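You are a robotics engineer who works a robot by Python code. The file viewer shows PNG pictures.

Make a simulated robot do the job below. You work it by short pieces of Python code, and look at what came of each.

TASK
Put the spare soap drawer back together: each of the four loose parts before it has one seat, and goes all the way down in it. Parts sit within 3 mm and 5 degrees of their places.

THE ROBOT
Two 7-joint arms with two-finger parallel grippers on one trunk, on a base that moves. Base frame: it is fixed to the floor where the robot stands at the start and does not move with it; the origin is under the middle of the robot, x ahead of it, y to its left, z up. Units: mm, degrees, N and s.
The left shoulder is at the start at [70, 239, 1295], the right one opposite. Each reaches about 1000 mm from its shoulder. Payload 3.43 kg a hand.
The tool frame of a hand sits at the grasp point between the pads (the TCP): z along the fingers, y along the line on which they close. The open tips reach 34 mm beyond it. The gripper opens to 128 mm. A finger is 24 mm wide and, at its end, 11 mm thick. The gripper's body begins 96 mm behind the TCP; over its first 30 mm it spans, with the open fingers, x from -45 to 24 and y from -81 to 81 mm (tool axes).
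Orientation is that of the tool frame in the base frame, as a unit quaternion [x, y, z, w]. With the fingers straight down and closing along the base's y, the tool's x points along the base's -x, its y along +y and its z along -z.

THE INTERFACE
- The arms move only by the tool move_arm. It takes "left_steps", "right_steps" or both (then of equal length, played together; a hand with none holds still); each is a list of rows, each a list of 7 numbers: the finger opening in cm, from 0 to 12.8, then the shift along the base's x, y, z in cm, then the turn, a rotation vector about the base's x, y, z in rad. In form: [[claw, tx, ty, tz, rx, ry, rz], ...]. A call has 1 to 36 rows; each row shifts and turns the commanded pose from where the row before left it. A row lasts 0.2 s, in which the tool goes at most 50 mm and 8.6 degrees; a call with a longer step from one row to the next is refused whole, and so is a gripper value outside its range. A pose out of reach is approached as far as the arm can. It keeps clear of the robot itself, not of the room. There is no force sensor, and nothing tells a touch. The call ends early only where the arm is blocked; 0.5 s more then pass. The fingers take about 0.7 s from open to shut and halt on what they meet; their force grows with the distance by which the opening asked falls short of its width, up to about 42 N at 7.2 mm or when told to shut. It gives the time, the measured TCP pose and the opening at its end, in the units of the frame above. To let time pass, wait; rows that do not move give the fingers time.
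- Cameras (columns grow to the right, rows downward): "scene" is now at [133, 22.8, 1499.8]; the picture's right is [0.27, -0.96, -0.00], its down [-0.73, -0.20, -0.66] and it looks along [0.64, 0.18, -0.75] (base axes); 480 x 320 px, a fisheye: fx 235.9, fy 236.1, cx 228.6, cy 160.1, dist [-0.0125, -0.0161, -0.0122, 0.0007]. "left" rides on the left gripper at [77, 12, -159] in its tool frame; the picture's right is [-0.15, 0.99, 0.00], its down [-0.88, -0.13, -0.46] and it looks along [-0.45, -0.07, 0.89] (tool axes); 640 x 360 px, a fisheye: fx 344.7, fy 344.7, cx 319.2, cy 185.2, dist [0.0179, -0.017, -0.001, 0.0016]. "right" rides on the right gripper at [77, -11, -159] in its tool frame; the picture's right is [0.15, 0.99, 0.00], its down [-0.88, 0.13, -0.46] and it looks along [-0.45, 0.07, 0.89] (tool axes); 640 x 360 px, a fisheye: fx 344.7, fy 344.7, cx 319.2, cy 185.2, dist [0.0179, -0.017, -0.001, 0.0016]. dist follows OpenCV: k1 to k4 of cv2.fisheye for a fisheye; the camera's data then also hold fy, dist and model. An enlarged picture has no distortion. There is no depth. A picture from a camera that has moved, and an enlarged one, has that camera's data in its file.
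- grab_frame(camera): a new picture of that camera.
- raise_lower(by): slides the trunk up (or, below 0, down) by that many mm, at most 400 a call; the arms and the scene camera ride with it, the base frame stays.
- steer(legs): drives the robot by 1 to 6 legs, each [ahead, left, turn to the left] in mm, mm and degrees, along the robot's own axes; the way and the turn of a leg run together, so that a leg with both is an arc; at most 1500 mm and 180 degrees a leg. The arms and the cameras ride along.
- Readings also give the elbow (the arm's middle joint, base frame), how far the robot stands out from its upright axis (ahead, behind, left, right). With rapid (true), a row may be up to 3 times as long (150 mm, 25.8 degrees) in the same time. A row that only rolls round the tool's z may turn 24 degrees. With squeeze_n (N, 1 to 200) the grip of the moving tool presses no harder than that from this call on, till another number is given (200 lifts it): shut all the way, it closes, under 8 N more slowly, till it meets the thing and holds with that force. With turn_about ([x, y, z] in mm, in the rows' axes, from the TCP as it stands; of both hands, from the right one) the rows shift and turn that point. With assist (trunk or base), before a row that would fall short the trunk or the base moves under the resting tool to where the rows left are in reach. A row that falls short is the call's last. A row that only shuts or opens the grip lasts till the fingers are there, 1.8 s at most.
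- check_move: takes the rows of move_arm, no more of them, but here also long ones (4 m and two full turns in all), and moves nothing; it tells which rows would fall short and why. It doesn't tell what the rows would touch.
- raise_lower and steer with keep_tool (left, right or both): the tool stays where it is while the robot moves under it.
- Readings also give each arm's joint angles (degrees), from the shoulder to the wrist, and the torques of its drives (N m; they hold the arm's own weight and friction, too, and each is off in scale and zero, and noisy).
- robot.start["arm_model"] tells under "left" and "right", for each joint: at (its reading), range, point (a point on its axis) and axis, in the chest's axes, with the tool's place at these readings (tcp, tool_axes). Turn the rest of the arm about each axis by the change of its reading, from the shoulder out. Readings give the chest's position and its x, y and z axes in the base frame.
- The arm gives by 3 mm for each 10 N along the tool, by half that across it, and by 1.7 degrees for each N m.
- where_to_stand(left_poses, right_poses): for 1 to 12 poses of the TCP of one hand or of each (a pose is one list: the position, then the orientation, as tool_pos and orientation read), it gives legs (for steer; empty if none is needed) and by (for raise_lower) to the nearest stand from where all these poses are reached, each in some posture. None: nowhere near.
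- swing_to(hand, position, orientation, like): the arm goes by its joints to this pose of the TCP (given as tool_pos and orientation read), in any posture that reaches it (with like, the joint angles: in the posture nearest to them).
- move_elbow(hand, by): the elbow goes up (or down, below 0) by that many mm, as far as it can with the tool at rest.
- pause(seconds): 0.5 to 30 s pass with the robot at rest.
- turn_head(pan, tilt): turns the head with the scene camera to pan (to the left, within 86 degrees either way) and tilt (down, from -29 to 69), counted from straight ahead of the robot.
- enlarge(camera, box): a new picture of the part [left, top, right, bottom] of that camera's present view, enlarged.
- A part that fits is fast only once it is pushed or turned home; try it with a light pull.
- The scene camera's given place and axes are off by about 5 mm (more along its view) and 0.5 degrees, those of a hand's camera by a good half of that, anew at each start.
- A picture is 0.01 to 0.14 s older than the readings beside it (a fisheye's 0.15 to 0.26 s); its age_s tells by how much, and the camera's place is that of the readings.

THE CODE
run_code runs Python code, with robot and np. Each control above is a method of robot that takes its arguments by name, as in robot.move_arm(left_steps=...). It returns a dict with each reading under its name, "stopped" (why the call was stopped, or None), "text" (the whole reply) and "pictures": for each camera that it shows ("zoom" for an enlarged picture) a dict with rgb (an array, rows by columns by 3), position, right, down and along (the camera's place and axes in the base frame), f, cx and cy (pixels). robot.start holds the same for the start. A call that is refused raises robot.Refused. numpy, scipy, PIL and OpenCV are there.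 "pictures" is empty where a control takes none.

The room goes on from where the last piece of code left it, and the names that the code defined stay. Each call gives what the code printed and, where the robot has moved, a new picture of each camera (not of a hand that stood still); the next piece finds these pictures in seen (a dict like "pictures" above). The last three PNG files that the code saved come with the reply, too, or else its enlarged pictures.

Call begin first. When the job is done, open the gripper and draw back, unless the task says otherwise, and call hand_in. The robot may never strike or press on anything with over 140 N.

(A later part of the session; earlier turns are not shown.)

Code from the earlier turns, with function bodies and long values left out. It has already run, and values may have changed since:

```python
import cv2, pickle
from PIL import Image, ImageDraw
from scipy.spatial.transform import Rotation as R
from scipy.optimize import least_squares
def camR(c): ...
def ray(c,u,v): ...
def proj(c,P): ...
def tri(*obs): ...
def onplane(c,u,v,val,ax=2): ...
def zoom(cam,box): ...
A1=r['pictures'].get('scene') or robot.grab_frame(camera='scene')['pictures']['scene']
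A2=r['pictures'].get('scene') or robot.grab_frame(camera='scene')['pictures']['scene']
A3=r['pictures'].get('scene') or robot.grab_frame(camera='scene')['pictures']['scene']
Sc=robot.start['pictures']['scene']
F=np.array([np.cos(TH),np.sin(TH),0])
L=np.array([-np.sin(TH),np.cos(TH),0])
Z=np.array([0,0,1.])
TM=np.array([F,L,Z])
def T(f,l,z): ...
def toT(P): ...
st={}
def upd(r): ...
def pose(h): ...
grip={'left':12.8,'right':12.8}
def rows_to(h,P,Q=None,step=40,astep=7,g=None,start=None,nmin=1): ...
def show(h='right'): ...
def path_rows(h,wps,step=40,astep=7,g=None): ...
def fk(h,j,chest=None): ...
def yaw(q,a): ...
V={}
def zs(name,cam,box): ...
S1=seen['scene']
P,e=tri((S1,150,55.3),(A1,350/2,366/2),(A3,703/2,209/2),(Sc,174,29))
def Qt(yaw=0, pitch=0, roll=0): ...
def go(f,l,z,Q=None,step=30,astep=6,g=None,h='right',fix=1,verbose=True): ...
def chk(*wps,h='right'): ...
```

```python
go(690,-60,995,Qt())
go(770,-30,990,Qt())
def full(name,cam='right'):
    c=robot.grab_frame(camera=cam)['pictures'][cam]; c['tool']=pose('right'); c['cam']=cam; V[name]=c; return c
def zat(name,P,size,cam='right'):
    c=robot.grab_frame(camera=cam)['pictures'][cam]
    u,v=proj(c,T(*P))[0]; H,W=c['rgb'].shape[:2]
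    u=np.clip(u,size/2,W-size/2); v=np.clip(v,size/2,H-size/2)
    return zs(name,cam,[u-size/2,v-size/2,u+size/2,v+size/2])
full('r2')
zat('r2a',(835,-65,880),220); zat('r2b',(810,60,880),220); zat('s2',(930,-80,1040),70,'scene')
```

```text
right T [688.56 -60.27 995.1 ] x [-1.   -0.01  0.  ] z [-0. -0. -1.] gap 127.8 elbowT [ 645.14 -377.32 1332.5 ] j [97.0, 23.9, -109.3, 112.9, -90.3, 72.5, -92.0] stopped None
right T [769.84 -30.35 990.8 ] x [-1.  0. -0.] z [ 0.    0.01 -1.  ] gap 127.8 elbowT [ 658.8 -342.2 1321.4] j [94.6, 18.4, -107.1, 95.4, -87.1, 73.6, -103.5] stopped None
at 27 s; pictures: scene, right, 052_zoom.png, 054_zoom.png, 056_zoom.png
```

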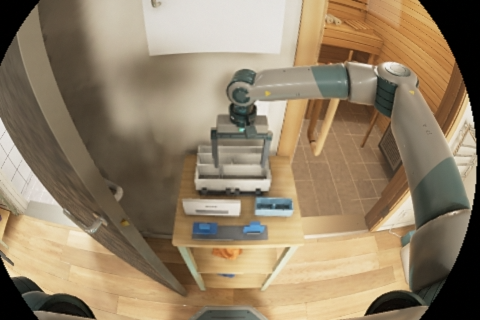

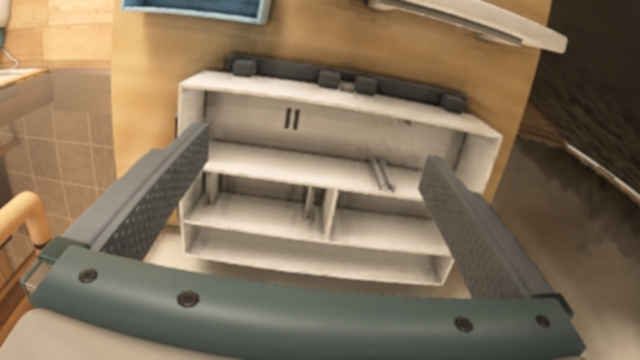

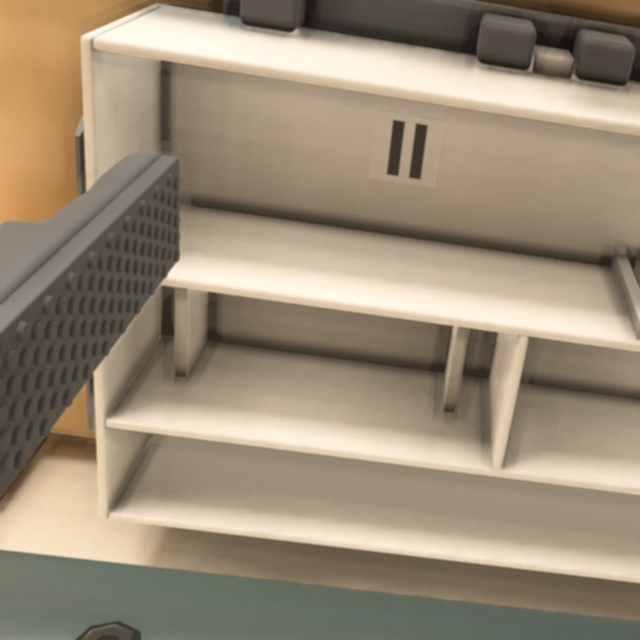

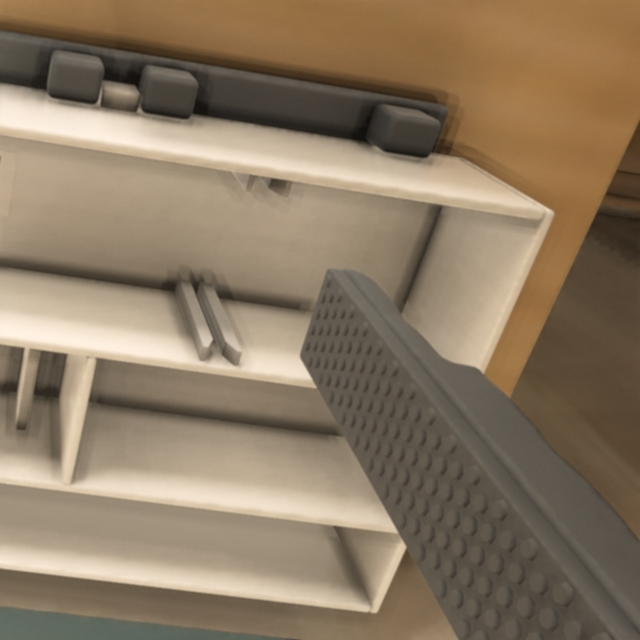

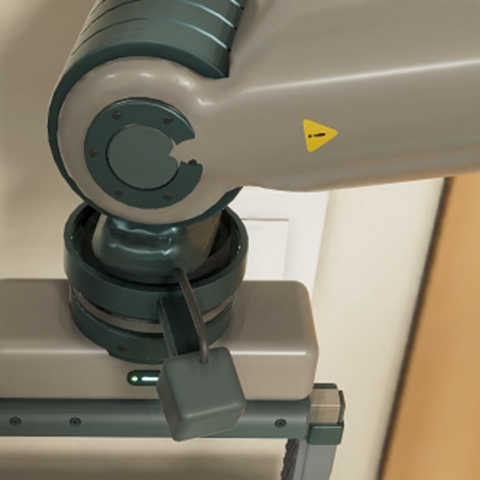

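```python
go(770,20,990,Qt(-90))
go(805,20,985,Qt(-90))
full('r3')
zat('r3a',(835,-65,880),200); zat('r3b',(800,50,880),200); zat('s3',(930,-80,1040),70,'scene')
```

```text
right T [770.53  21.05 988.1 ] x [ 0.01  1.   -0.01] z [-0.   -0.01 -1.  ] gap 127.8 elbowT [ 665.96 -284.52 1327.5 ] j [96.5, 10.9, -109.4, 90.0, -83.3, 72.3, -12.3] stopped None
right T [806.14  17.81 985.3 ] x [-0.  1.  0.] z [-0.01  0.   -1.  ] gap 127.8 elbowT [ 667.54 -277.6  1316.3 ] j [95.0, 9.9, -108.7, 82.5, -82.1, 73.1, -19.2] stopped None
at 32 s; pictures: scene, right, 062_zoom.png, 064_zoom.png, 066_zoom.png
```

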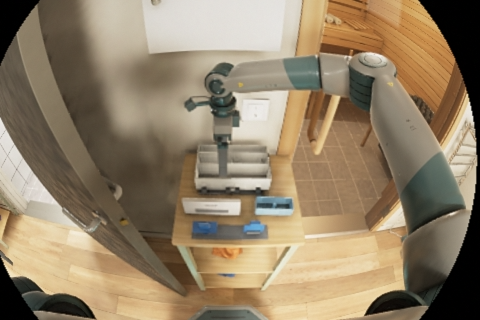

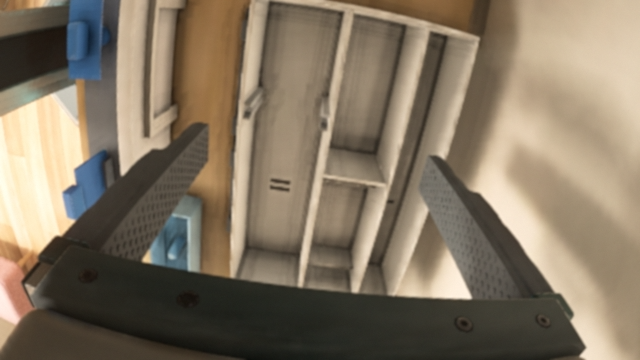

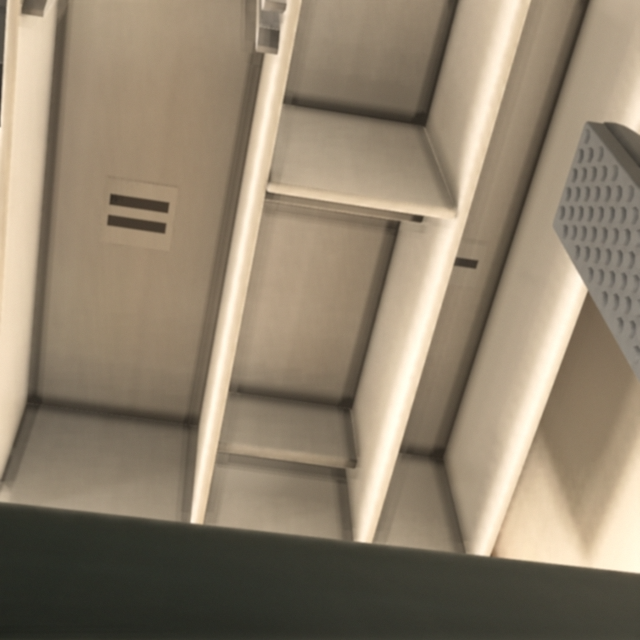

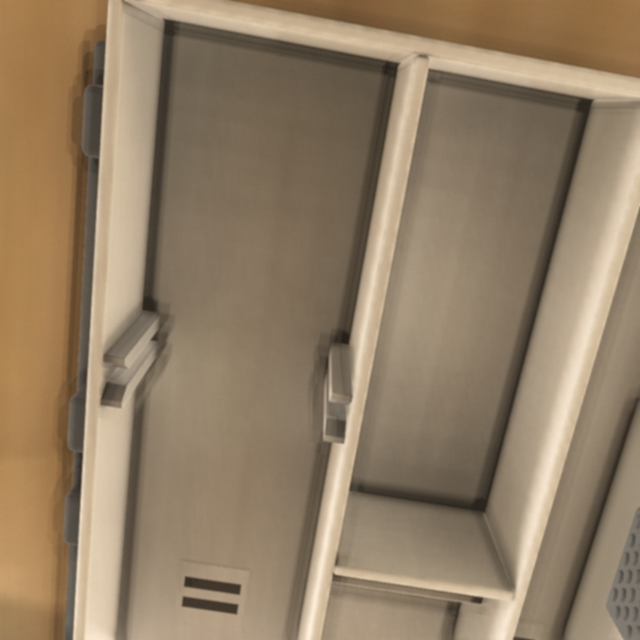

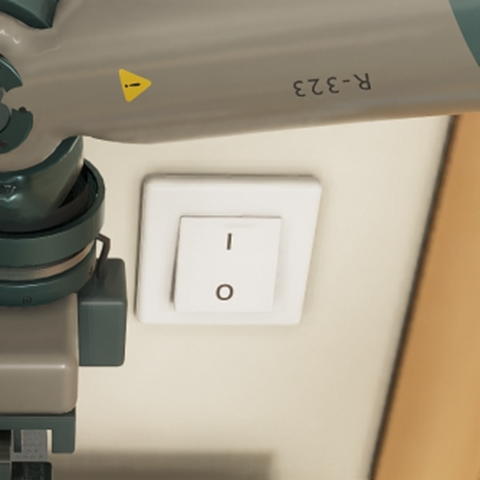

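```python
zs('r3c','right',[60,0,240,180])
go(805,-90,985,Qt(-90))
full('r4')
zat('r4a',(835,-75,880),220); zs('r4c','right',[40,0,260,220])
```

```text
right T [804.24 -87.43 982.8 ] x [0.   1.   0.01] z [ 0.01  0.01 -1.  ] gap 127.8 elbowT [ 647.48 -376.9  1324.2 ] j [96.2, 22.9, -110.8, 92.0, -85.1, 71.1, -22.1] stopped None
at 33 s; pictures: scene, right, 068_zoom.png, 072_zoom.png, 073_zoom.png
```

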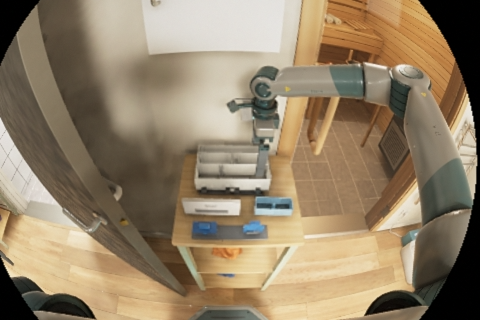

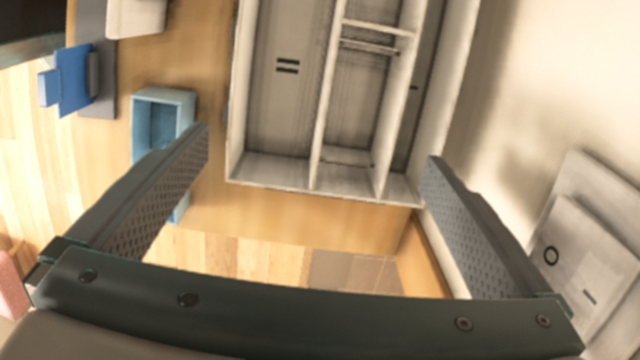

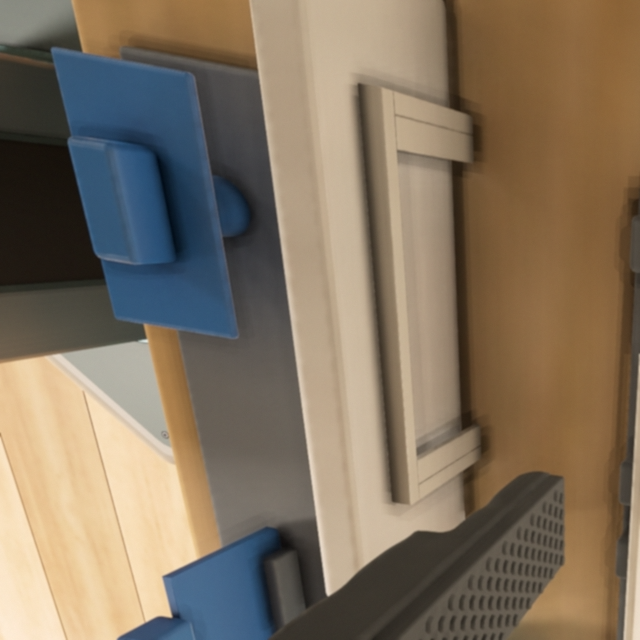

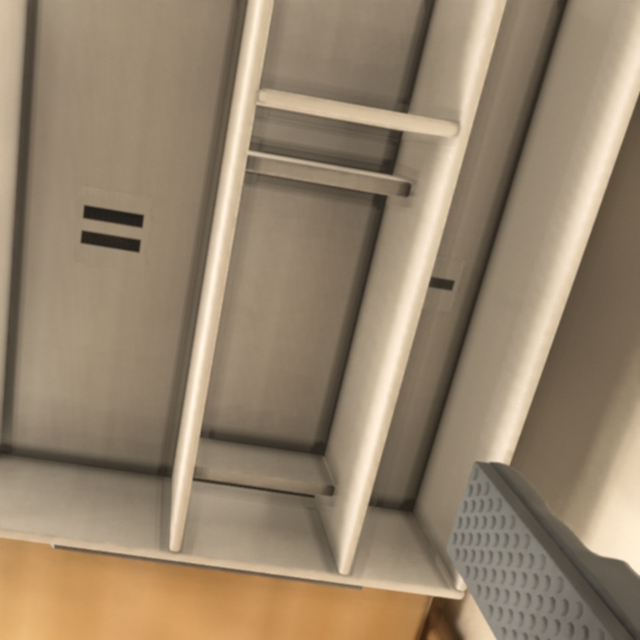

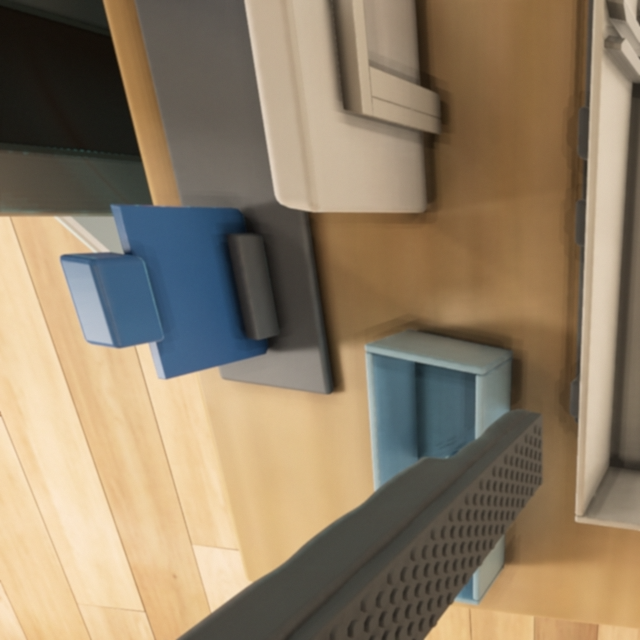

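```python
go(760,-100,985,Qt(-90),verbose=False)
go(760,-150,985,Qt(0))
full('r5')
zat('r5a',(835,-120,880),160)
chk((790,-190,960,Qt(65,-20)))
```

```text
right T [ 761.16 -150.5   984.1 ] x [-1.   -0.01  0.  ] z [-0. -0. -1.] gap 127.8 elbowT [ 620.17 -442.74 1327.5 ] j [97.7, 32.6, -111.6, 103.8, -87.8, 71.6, -110.2] stopped None
right hand would fall short: row 6 (row 6: joint 7 at its end (1 is at the shoulder); short by 8.0 mm and 9.0 degrees; another posture of the arm reaches the last pose; with assist the robot looks for a place from which the rows are in reach)
at 38 s; pictures: scene, right, 079_zoom.png
```

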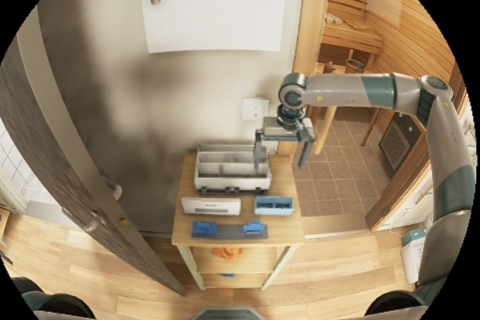

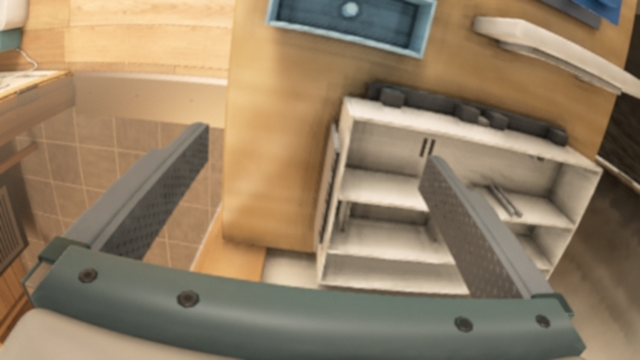

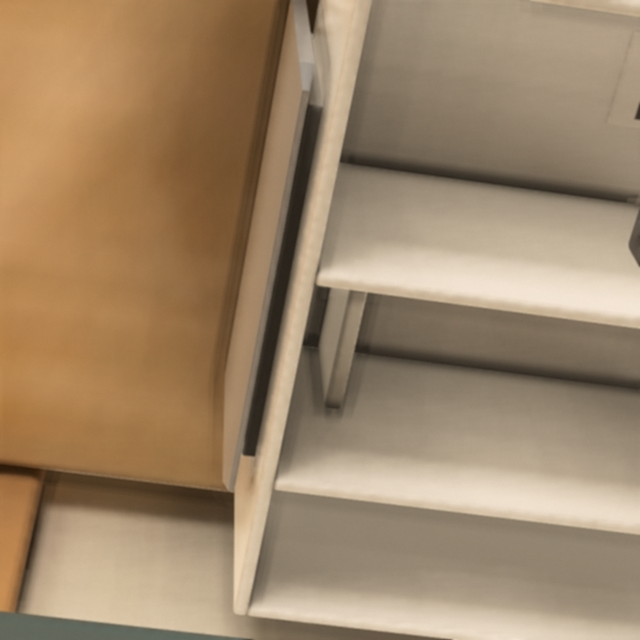

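```python
go(800,-190,965,Qt(50,-15))
full('r6')
zat('r6a',(835,-125,875),200)
zat('s6',(835,0,880),90,'scene')
```

```text
right T [ 799.87 -189.89  964.5 ] x [-0.62 -0.74 -0.26] z [ 0.17  0.2  -0.96] gap 127.8 elbowT [ 581.11 -503.29 1302.  ] j [92.9, 42.9, -110.4, 104.3, -96.5, 56.6, -166.6] stopped None
at 40 s; pictures: scene, right, 085_zoom.png, 087_zoom.png
```

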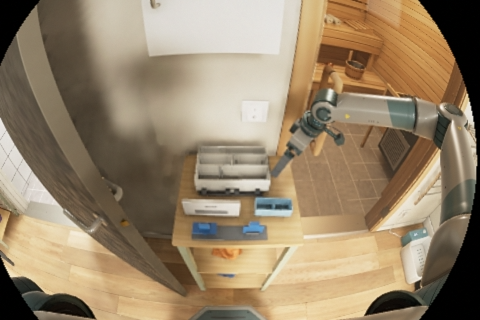

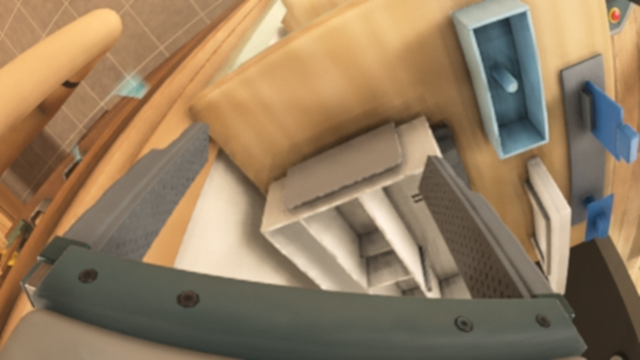

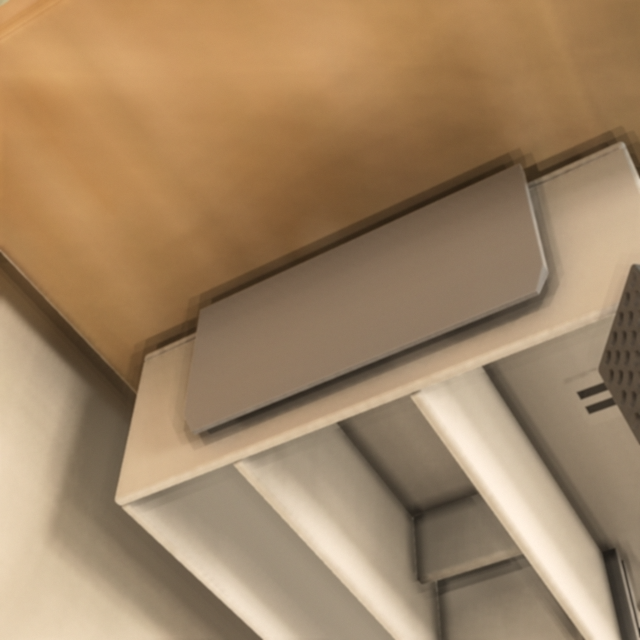

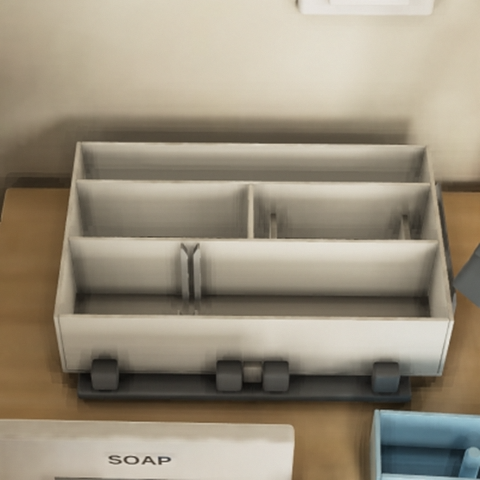

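```python
go(720,-150,985,Qt(0),verbose=False)
go(680,-110,965,Qt(0))
full('r7')
zat('r7a',(690,-130,865),200); zat('r7b',(600,-70,870),140); zat('s7',(610,-70,870),45,'scene')
```

```text
right T [ 681.43 -109.27  965.1 ] x [-1.  0. -0.] z [ 0. -0. -1.] gap 127.8 elbowT [ 628.81 -421.99 1319.4 ] j [95.3, 30.0, -112.6, 116.6, -95.1, 70.2, -92.9] stopped None
at 44 s; pictures: scene, right, 093_zoom.png, 095_zoom.png, 097_zoom.png
```

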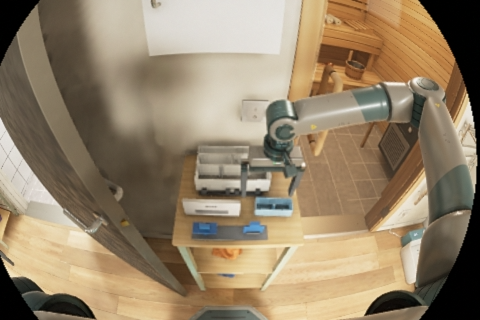

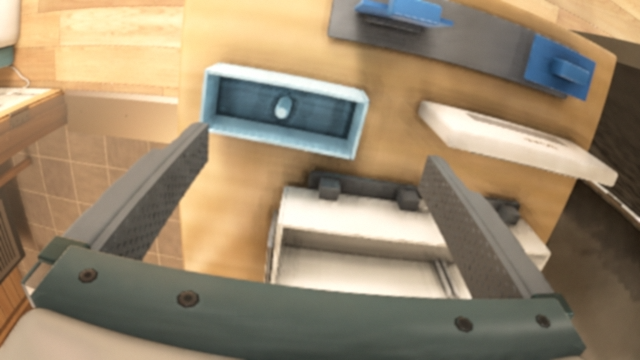

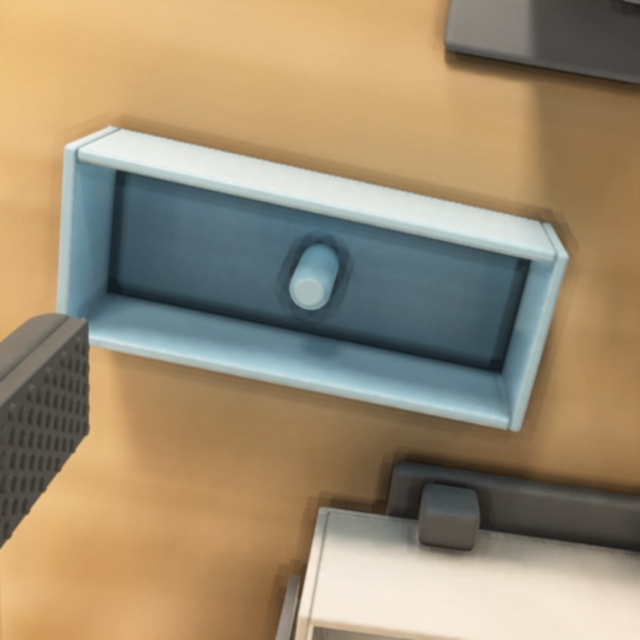

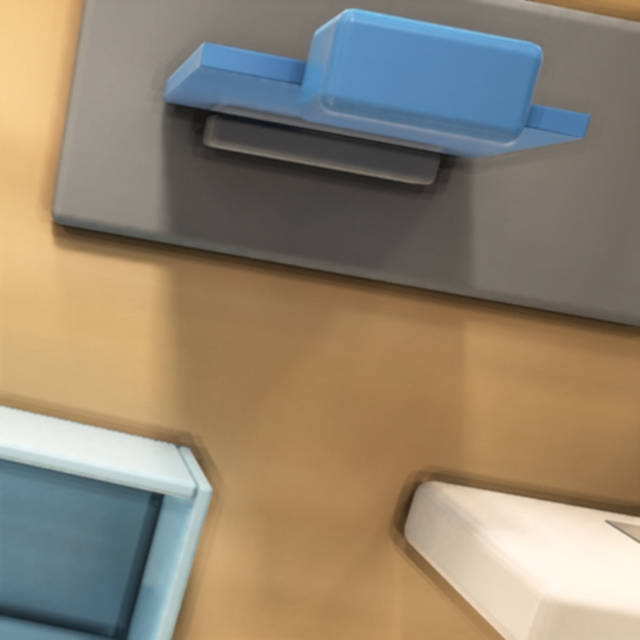

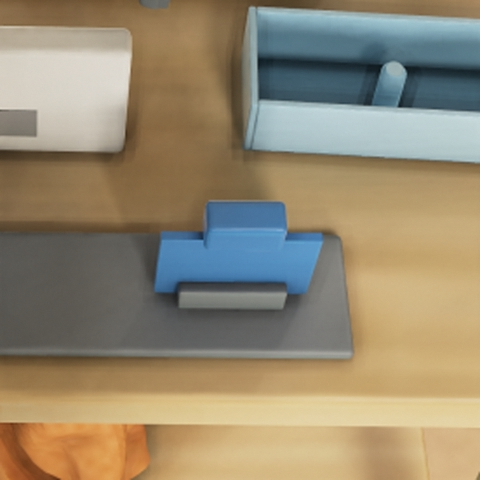

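```python
go(680,-110,985,Qt(0),verbose=False)
go(660,70,985,Qt(0))
full('r8')
zat('r8a',(680,85,900),290); zat('r8b',(600,85,880),140); zat('s8',(610,85,870),45,'scene')
```

```text
right T [659.37  70.24 986.7 ] x [-1.  0.  0.] z [-0.   -0.01 -1.  ] gap 127.8 elbowT [ 668.74 -257.2  1320.2 ] j [94.8, 7.0, -106.7, 105.2, -89.4, 73.3, -82.2] stopped None
at 46 s; pictures: scene, right, 103_zoom.png, 105_zoom.png, 107_zoom.png
```

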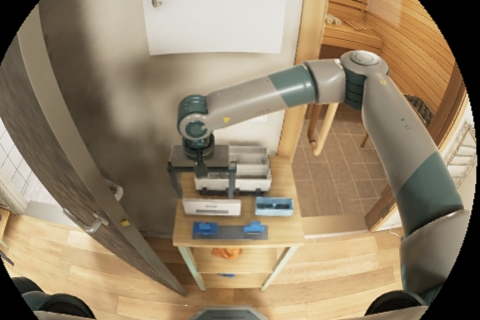

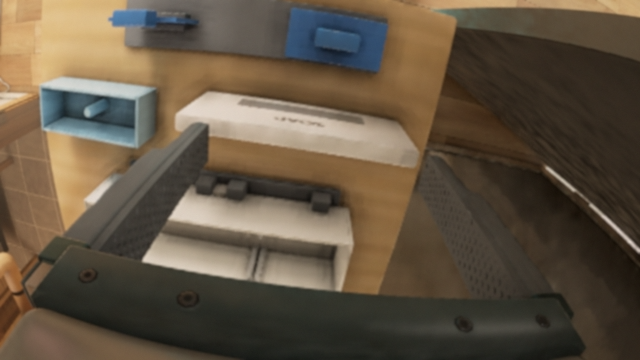

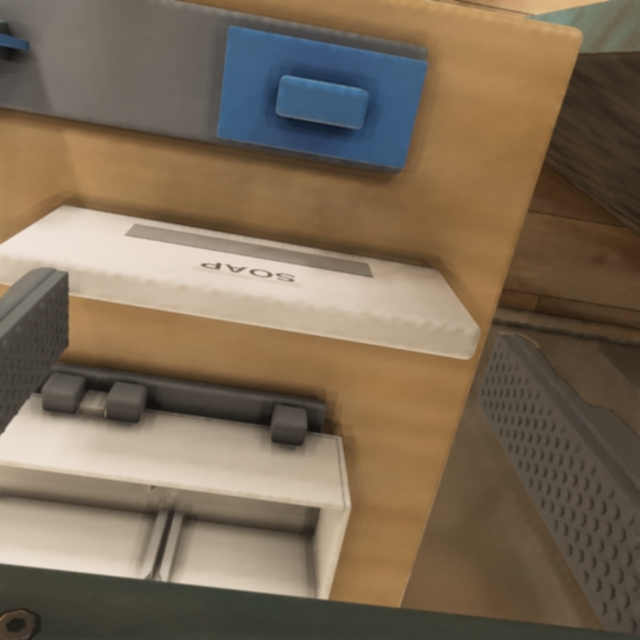

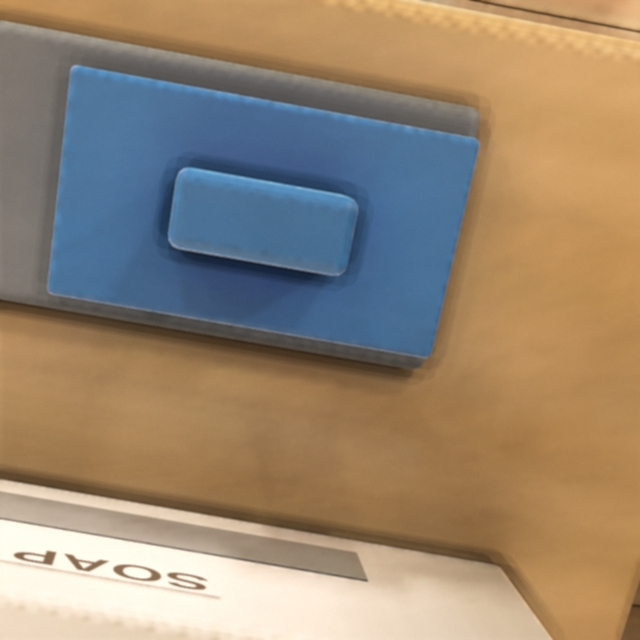

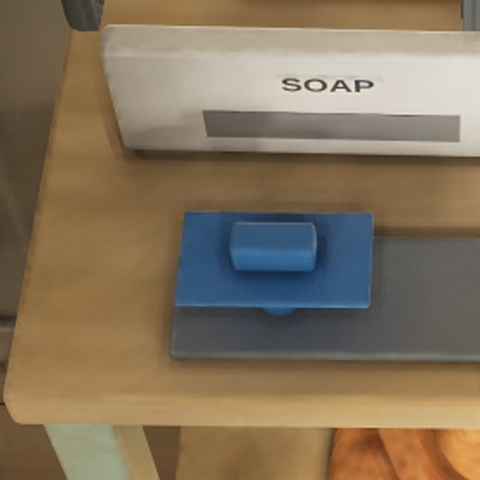

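```python
go(650,70,985,Qt(-90))
full('r9')
zat('r9a',(680,85,900),300); zat('r9b',(600,85,875),140)
```

```text
right T [648.09  69.6  984.1 ] x [ 0.    1.   -0.01] z [ 0.   -0.01 -1.  ] gap 127.8 elbowT [ 670.57 -254.42 1319.8 ] j [94.9, 6.6, -107.0, 106.9, -90.2, 73.3, 10.0] stopped None
at 50 s; pictures: scene, right, 112_zoom.png, 114_zoom.png
```

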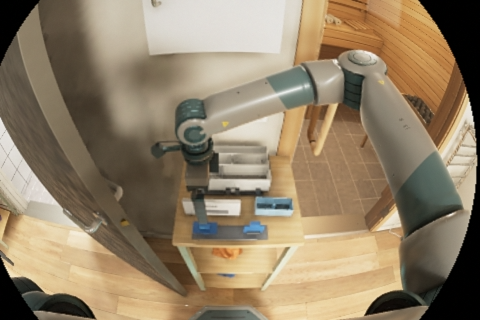

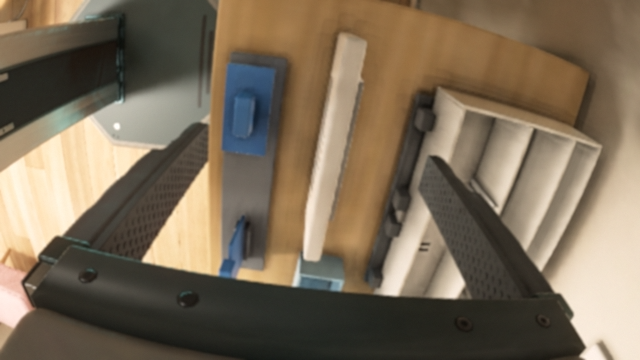

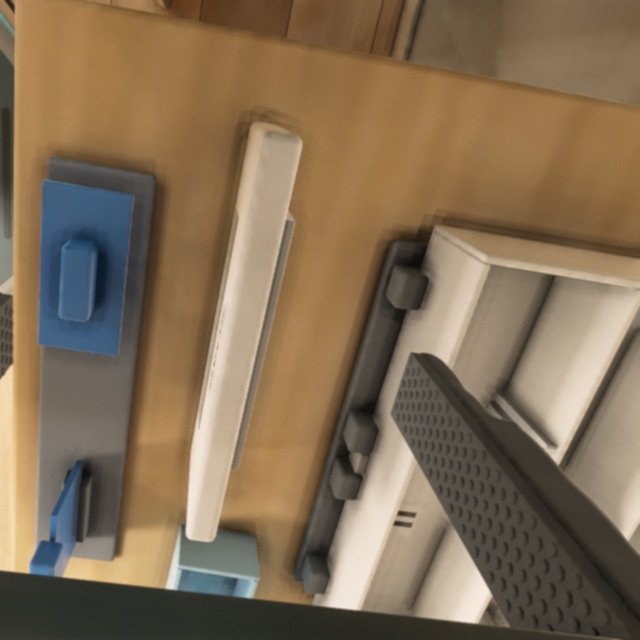

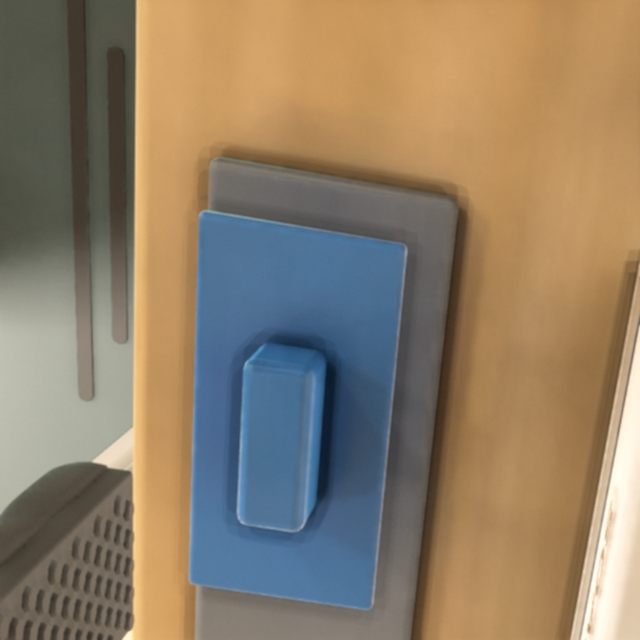

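```python
go(650,-70,985,Qt(-90),verbose=False)
go(655,-100,965,Qt(-90))
full('r10')
zat('r10a',(690,-130,865),200); zat('r10b',(600,-70,875),140)
```

```text
right T [ 653.82 -100.69  963.4 ] x [0. 1. 0.] z [ 0.  0. -1.] gap 127.8 elbowT [ 630.62 -419.3  1318.8 ] j [95.3, 29.3, -113.1, 120.8, -96.9, 69.9, 2.2] stopped None
at 52 s; pictures: scene, right, 120_zoom.png, 122_zoom.png
```

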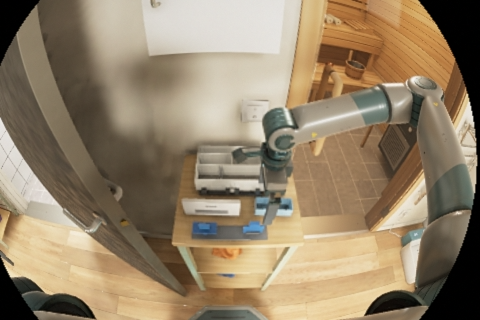

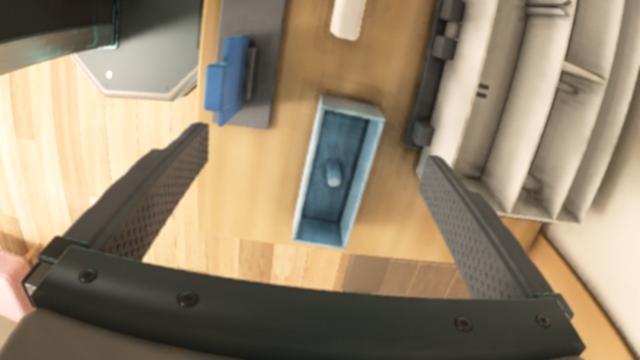

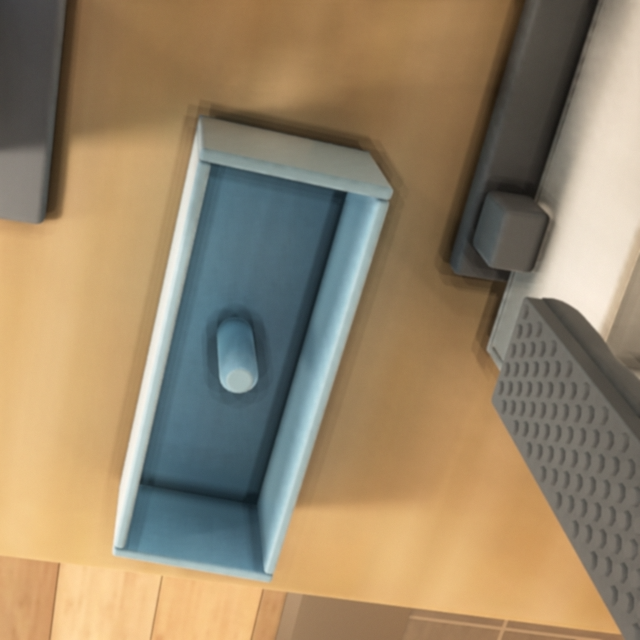

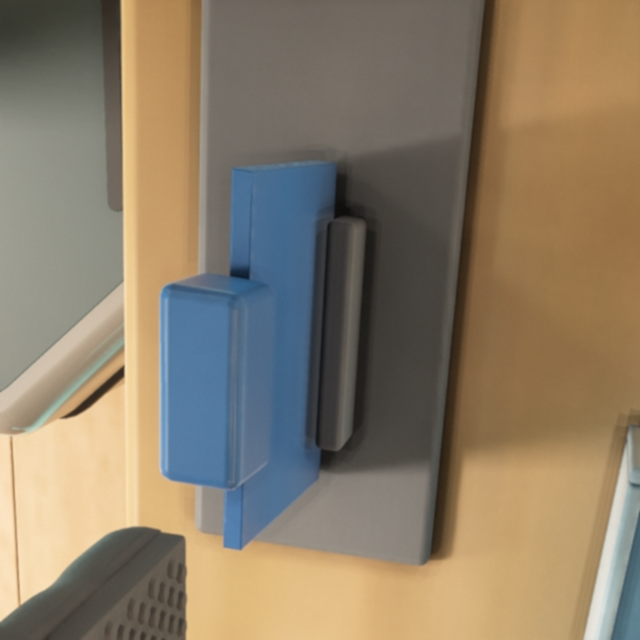

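```python
OBS={
'cup_nr':dict(r1b=(74,298),r7a=(64,147),r10a=(112,554)),
'cup_fr':dict(r1b=(66,430),r10a=(271,581),r4c=(478,603)),
'cup_nl':dict(r1b=(409,360),r7a=(569,256),r10a=(200,158),r4c=(365,346),r7b=(213,488)),
'cup_fl':dict(r1b=(382,498),r7a=(520,432),r10a=(393,197),r4c=(482,373),r1a=(205,52)),
'pin':dict(r1b=(237,399),r7a=(308,292),r10a=(238,381)),
'cupb_nl':dict(r7a=(550,223),r10a=(200,117),r4c=(415,331),r7b=(189,447)),
'cupb_fl':dict(r10a=(370,152),r4c=(512,352)),
'div_nr':dict(r7b=(204,42),r10b=(223,547),r1b=(383,155)),
'div_fr':dict(r7b=(201,67),r10b=(241,549),r4c=(161,379)),
'div_nl':dict(r7b=(590,115),r10b=(232,168),r4c=(111,205)),
'div_fl':dict(r7b=(584,138),r10b=(252,171),r4c=(124,206)),
'divb_fl':dict(r10b=(337,163),r4c=(243,209)),
'divb_fr':dict(r10b=(320,477),r4c=(267,352),r7b=(163,102)),
'cap_nr':dict(r8b=(70,64),r9b=(189,584),r1c=(276,189),r3c=(115,319),r8a=(228,26),r9a=(38,345)),
'cap_fr':dict(r8b=(47,293),r9b=(371,610),r1c=(245,294),r3c=(236,337),r8a=(217,137),r9a=(118,356)),
'cap_nl':dict(r8b=(480,139),r9b=(199,210),r1c=(461,225),r3c=(52,47),r8a=(428,60),r9a=(43,180)),
'cap_fl':dict(r8b=(430,360),r9b=(405,244),r1c=(420,326),r3c=(190,73),r8a=(404,170),r9a=(134,196)),
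'A':dict(r1a=(60,167),r2a=(82,38),r4c=(575,521),r7a=(299,618)),
'B':dict(r1a=(30,465),r2a=(98,516),r4a=(464,598),r5a=(235,613),r6a=(116,502)),
'C':dict(r2b=(554,211),r8a=(351,509),r9a=(487,262)),
'D':dict(r1a=(544,531),r2b=(377,614)),
'xn':dict(r1a=(334,349),r2a=(524,338),r2b=(91,359),r3a=(268,187),r3b=(334,571),r4a=(258,98)),
'xf':dict(r1a=(313,434),r2a=(497,467),r2b=(67,482),r3a=(456,213),r3b=(514,595),r4a=(459,129)),
'II':dict(r2a=(407,150),r3a=(138,213),r3b=(211,592),r4a=(112,228),r9a=(405,519)),
'w1r':dict(r1a=(54,303),r4a=(174,550),r5a=(317,277),r6a=(415,394)),
'w2r':dict(r1a=(46,402),r2a=(107,422),r4a=(344,573),r5a=(275,483),r6a=(239,461)),
'tg_n':dict(r5a=(302,94),r6a=(536,292)),
'tg_f':dict(r5a=(245,453),r6a=(197,431)),
'tgb_n':dict(r6a=(516,165)),
}
del OBS['tgb_n']
import re
def grp(n): return re.match(r'[a-z]+\d+',n).group(0)
def corr(c,he,dv=None):
    Rc_=camR(c); c2=dict(c); t=he[:3].copy(); w=he[3:6].copy()
    if dv is not None: t=t+dv[:3]; w=w+dv[3:]
    c2['position']=np.array(c['position'])+Rc_.T@t
    Rn=(Rc_.T@R.from_rotvec(np.radians(w)).as_matrix()).T
    c2['right'],c2['down'],c2['along']=Rn
    return c2
def BA(OBS,sv=(0.4,0.08),verbose=True):
    names=list(OBS); gs=sorted({grp(v) for o in OBS.values() for v in o if v[0]=='r'})
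    P0=np.array([tri(*[(V[v],*p) for v,p in OBS[n].items()])[0] for n in names])
    views=sorted({v for o in OBS.values() for v in o})
    def unpack(x):
        return x[:6],x[6:12],dict(zip(gs,x[12:12+6*len(gs)].reshape(-1,6))),x[12+6*len(gs):].reshape(-1,3)
    def res(x,det=False):
        he,hs,dv,P=unpack(x); out=[];D=[]
        cs={v:(corr(V[v],he,dv[grp(v)]) if v[0]=='r' else corr(V[v],hs)) for v in views}
        for v in views:
            idx=[i for i,n in enumerate(names) if v in OBS[n]]
            e=proj(cs[v],P[idx])-np.array([OBS[names[i]][v] for i in idx]); out.append(e.ravel()/1.2)
            D+=[(names[i],v,ee) for i,ee in zip(idx,e)]
        if det: return D
        out+= [he[:3]/3,he[3:]/0.3,hs[:3]/5,hs[3:]/0.5]+[np.r_[d[:3]/sv[0],d[3:]/sv[1]] for d in dv.values()]
        return np.concatenate(out)
    x0=np.r_[np.zeros(12+6*len(gs)),P0.ravel()]
    s=least_squares(res,x0,loss='soft_l1',f_scale=1.5,max_nfev=40)
    he,hs,dv,P=unpack(s.x)
    if verbose:
        C=np.linalg.inv(s.jac.T@s.jac)
        print('he',he,'sd',np.sqrt(np.diag(C))[:6],'hs',hs)
        for g in gs: print(g,dv[g])
        D=res(s.x,True); print('rms',np.sqrt(np.mean([d[2]**2 for d in D])))
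        for d in D:
            if np.linalg.norm(d[2])>3: print('big',d)
    return he,hs,dv,{n:toT(p) for n,p in zip(names,P)}
HE,HS,DV,PT=BA(OBS)
for n,p in PT.items(): print(n,p)
```

```text
he [ 0.56 -0.41 -0.46 -0.18 -0.06  0.07] sd [0.61 1.36 2.13 0.16 0.13 0.13] hs [-0. -0.  0.  0. -0. -0.]
r1 [ 0.68  0.17 -0.23 -0.06  0.29 -0.  ]
r10 [-0.03 -0.65 -0.44  0.08  0.   -0.03]
r2 [ 0.54 -0.68 -0.17  0.13  0.22  0.01]
r3 [-2.2   0.23 -0.18 -0.03 -0.23 -0.11]
r4 [ 0.42  0.76  0.47 -0.07  0.07  0.01]
r5 [-0.28  0.51 -0.23 -0.16 -0.07  0.04]
r6 [-0.09 -0.14  0.11  0.03 -0.01  0.  ]
r7 [-0.25  0.27  0.41 -0.05 -0.09  0.02]
r8 [-0.23 -0.25  0.05  0.05 -0.04 -0.  ]
r9 [ 0.22 -0.24  0.27  0.04  0.    0.05]
rms 2.301071574306869
big ('cup_nl', 'r10a', array([-0.2 , -5.85]))
big ('cup_nl', 'r1b', array([-0.7 , 14.45]))
big ('cupb_nl', 'r4c', array([-4.15, -1.35]))
big ('div_fr', 'r4c', array([5.25, 0.56]))
big ('tg_f', 'r5a', array([-0.05, 26.05]))
big ('tg_f', 'r6a', array([ 2.17, -4.13]))
big ('II', 'r9a', array([-4.84, -0.25]))
cup_nr [ 644.9  -193.85  891.47]
cup_fr [ 689.97 -195.79  892.74]
cup_nl [652.07 -77.96 893.77]
cup_fl [697.43 -81.07 894.76]
pin [ 671.15 -137.32  887.11]
cupb_nl [652.62 -77.95 855.56]
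cupb_fl [697.83 -80.38 858.02]
div_nr [586.32 -95.72 911.55]
div_fr [589.37 -95.41 912.53]
div_nl [587.18 -37.97 911.54]
div_fl [590.11 -37.84 911.05]
divb_fl [592.59 -38.22 859.69]
divb_fr [592.42 -95.55 862.42]
cap_nr [574.46  38.49 888.49]
cap_fr [610.76  38.19 888.23]
cap_nl [575.35 109.41 887.57]
cap_fl [611.94 108.98 887.97]
A [ 742.62 -129.11  921.  ]
B [ 892.88 -131.17  920.95]
C [744.89 110.46 922.77]
D [910.27 120.21 906.76]
xn [809.08  -8.29 921.41]
xf [856.    -8.33 920.67]
II [775.41 -48.51 867.27]
w1r [ 805.14 -127.53  919.91]
w2r [ 855.85 -127.72  920.24]
tg_n [ 769.98 -136.65  913.72]
tg_f [ 866.44 -132.57  906.6 ]
at 52 s; pictures: none, as the robot has not moved
```

```python
OBS['cup_nl']['r1b']=(409,376); del OBS['cup_nl']['r10a']; del OBS['tg_f']; del OBS['div_fr']['r4c']; del OBS['II']['r9a']; del OBS['D']
HE,HS,DV,PT=BA(OBS,sv=(0.7,0.12))
for n,p in PT.items(): print(n,p)
def C(v):
    c=V[v]
    if c['cam']=='scene': return corr(c,HS)
    return corr(c,HE,DV.get(grp(v)))
def rect(v,ax,val,ra,rb,s=6,grid=10,c=None):
    # ax: fixed T axis (0 f,1 l,2 z). ra: horizontal range, rb: vertical range (top->bottom)
    c=C(v) if c is None else c
    ha,va={2:(1,0),0:(1,2),1:(0,2)}[ax]
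    W=int(abs(ra[1]-ra[0])*s); H=int(abs(rb[1]-rb[0])*s)
    a=ra[0]+np.sign(ra[1]-ra[0])*np.arange(W)/s; b=rb[0]+np.sign(rb[1]-rb[0])*np.arange(H)/s
    A_,B_=np.meshgrid(a,b); P=np.zeros((H,W,3)); P[...,ha]=A_; P[...,va]=B_; P[...,ax]=val
    uv=proj(c,P.reshape(-1,3)@TM).reshape(H,W,2).astype(np.float32)
    im=Image.fromarray(cv2.remap(c['rgb'],uv[...,0],uv[...,1],cv2.INTER_CUBIC)); d=ImageDraw.Draw(im,'RGBA')
    for g in np.arange(np.ceil(min(ra)/grid)*grid,max(ra),grid):
        x=abs(g-ra[0])*s; d.line([x,0,x,H],fill=(255,0,0,55)); d.text((x+2,0),'%g'%g,fill=(255,0,0,255))
    for g in np.arange(np.ceil(min(rb)/grid)*grid,max(rb),grid):
        y=abs(g-rb[0])*s; d.line([0,y,W,y],fill=(255,0,0,55)); d.text((0,y),'%g'%g,fill=(255,0,0,255))
    d.text((W-40,H-12),v,fill=(255,255,0,255))
    return im
def mont(ims,name,cols=2):
    w=max(i.width for i in ims); h=max(i.height for i in ims); rows=(len(ims)+cols-1)//cols
    M=Image.new('RGB',(w*cols,h*rows))
    for k,i in enumerate(ims): M.paste(i,((k%cols)*w,(k//cols)*h))
    M.save(name)
mont([rect(v,2,921,(5,-145),(870,795),s=7) for v in ('r2a','r4a')],'a1.png',1)
mont([rect(v,2,921,(70,15),(820,735),s=9,grid=5) for v in ('r2b','r3b')],'a2.png',2)
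```

```text
he [ 0.44 -0.39 -0.52 -0.17 -0.04  0.08] sd [0.71 1.49 2.36 0.18 0.14 0.16] hs [ 0. -0.  0.  0. -0.  0.]
r1 [ 1.18  0.16 -0.33 -0.07  0.21 -0.02]
r10 [ 0.12 -0.76 -0.33  0.04  0.01 -0.01]
r2 [ 0.6  -0.78 -0.49  0.14  0.21 -0.  ]
r3 [-2.49  0.24 -0.32 -0.   -0.16 -0.15]
r4 [ 0.61  0.84  0.59 -0.07  0.04  0.03]
r5 [-0.36  0.69 -0.35 -0.1  -0.09  0.09]
r6 [-0.23 -0.21  0.07  0.02 -0.03 -0.02]
r7 [-0.35  0.4   0.59 -0.05 -0.07  0.04]
r8 [-0.28 -0.3   0.21  0.04 -0.03  0.  ]
r9 [ 0.22 -0.29  0.41  0.02  0.    0.03]
rms 0.8329844253400145
big ('cupb_nl', 'r4c', array([-3.89, -1.25]))
cup_nr [ 644.98 -193.91  891.33]
cup_fr [ 690.03 -195.86  892.64]
cup_nl [652.47 -77.71 892.87]
cup_fl [697.52 -81.07 894.7 ]
pin [ 671.26 -137.35  887.  ]
cupb_nl [652.79 -77.95 855.5 ]
cupb_fl [697.97 -80.34 858.22]
div_nr [586.43 -95.72 911.32]
div_fr [589.48 -95.5  911.61]
div_nl [587.35 -37.94 911.51]
div_fl [590.28 -37.81 911.01]
divb_fl [592.86 -38.18 859.95]
divb_fr [592.58 -95.53 862.4 ]
cap_nr [574.46  38.47 888.53]
cap_fr [610.74  38.18 888.3 ]
cap_nl [575.36 109.35 887.73]
cap_fl [611.9  108.93 888.15]
A [ 742.4  -129.1   921.36]
B [ 892.99 -131.35  920.84]
C [744.63 110.46 923.03]
xn [809.07  -8.3  921.17]
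xf [856.09  -8.32 920.41]
II [775.33 -48.76 866.2 ]
w1r [ 805.24 -127.66  919.72]
w2r [ 855.95 -127.9   920.08]
tg_n [ 770.08 -136.75  913.51]
at 52 s; pictures: a1.png, a2.png
```

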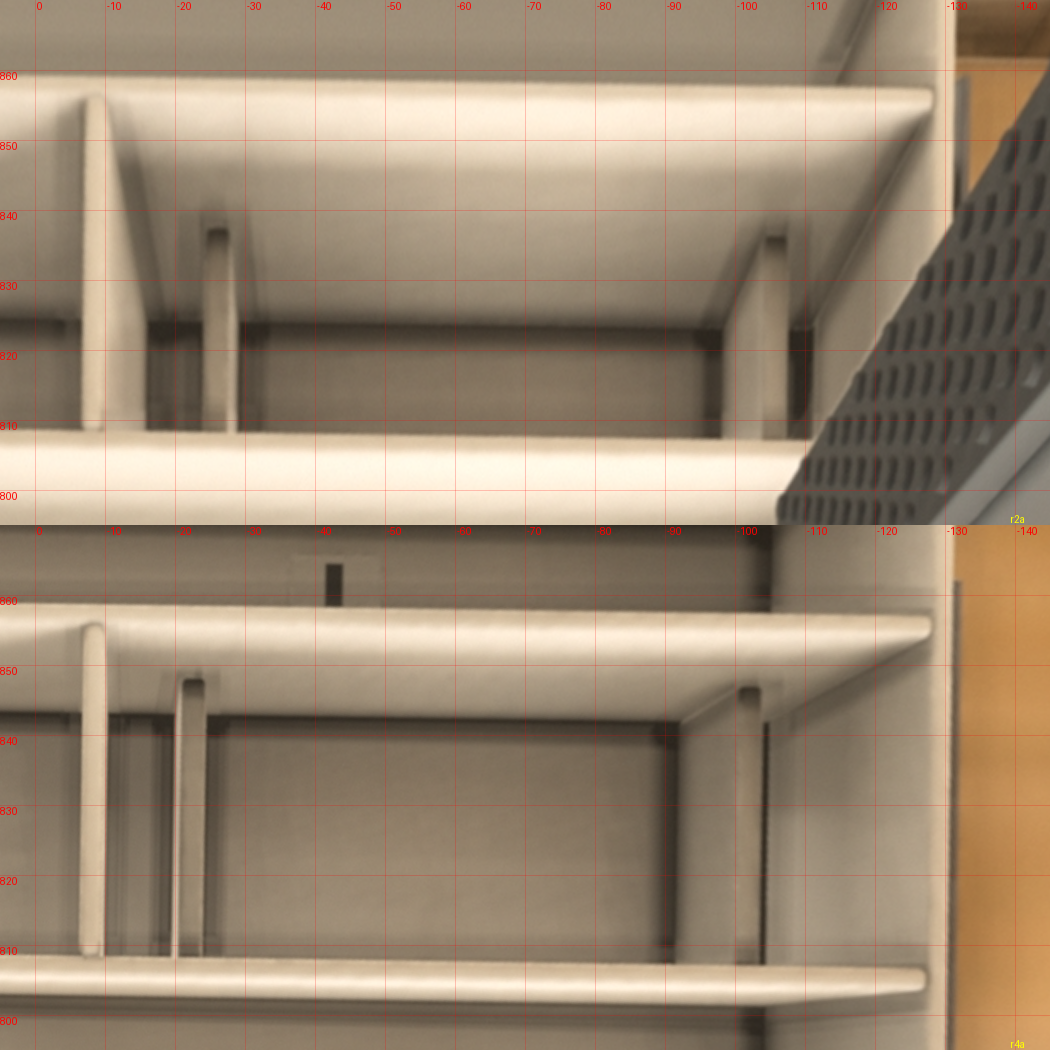

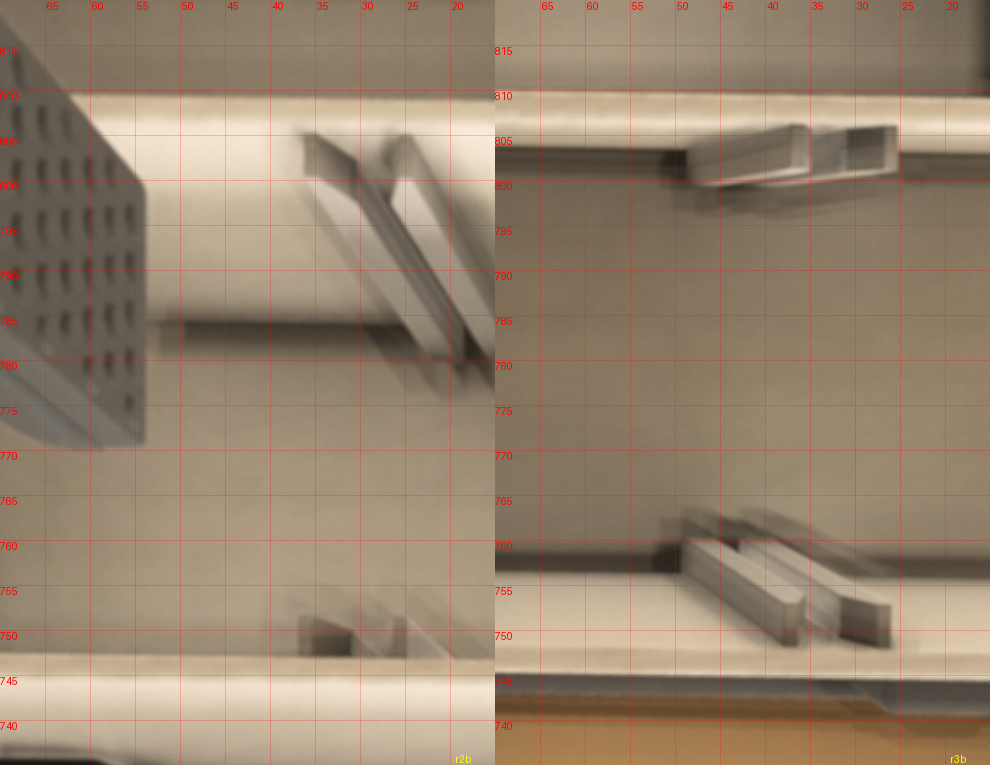

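```python
CMD={'p':toT(pose('right')[0]),'q':pose('right')[1]}; LOG=[]
def mv(f=None,l=None,z=None,Q=None,step=30,astep=6,g=None,d=None,hold=1,verbose=True,**kw):
    p0=CMD['p'].copy(); q0=CMD['q']
    p1=np.array([p0[i] if x is None else x for i,x in enumerate((f,l,z))],float)
    if d is not None: p1=p1+np.array(d,float)
    q1=q0 if Q is None else Q
    if g is not None: grip['right']=g
    rows=[list(map(float,x)) for x in rows_to('right',T(*p1),q1,step,astep,start=(T(*p0),q0))]
    rows+=[[grip['right'],0,0,0,0,0,0]]*hold
    while rows:
        r=upd(robot.move_arm(right_steps=rows[:36],**kw)); rows=rows[36:]
        if r['stopped']:
            print('STOPPED',r['stopped']); CMD['p']=toT(pose('right')[0]); CMD['q']=pose('right')[1]; show(); return r
    CMD['p']=p1; CMD['q']=q1
    p,q=pose('right'); e=toT(p)-p1; w=toT(np.degrees((q*q1.inv()).as_rotvec())); LOG.append(np.r_[p1,e,w])
    if verbose: print('cmd',p1,'err',e,'rot',w,'gap',st['right_finger_gap'],'tq',st['right_joint torques'])
    return r
mv(z=1000); mv(671.25,-137.1,1000,Qt(-3.6)); mv(z=970); mv(z=940)
full('r11'); zat('r11a',(671,-137,890),290); zat('s11',(671,-137,890),60,'scene')
```

```text
cmd [ 653.82 -100.69 1000.  ] err [ 0.42 -0.91  0.3 ] rot [-0.   -0.    0.23] gap 127.8 tq [19.16, -2.0, 6.67, -1.71, 0.01, -0.01, -0.22]
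cmd [ 671.25 -137.1  1000.  ] err [0.16 0.63 1.5 ] rot [-0.1   0.13 -0.12] gap 127.8 tq [19.21, -2.72, 6.07, -1.94, 0.04, -0.14, -0.2]
cmd [ 671.25 -137.1   970.  ] err [-0.88  0.54  1.3 ] rot [-0.11  0.02 -0.24] gap 127.8 tq [19.42, -1.7, 6.07, -1.02, -0.04, -0.09, -0.1]
cmd [ 671.25 -137.1   940.  ] err [-0.11 -0.64  1.3 ] rot [-0.11  0.02 -0.24] gap 127.8 tq [18.81, -1.43, 6.38, -0.37, -0.08, -0.13, -0.18]
at 58 s; pictures: scene, right, 130_zoom.png, 132_zoom.png
```

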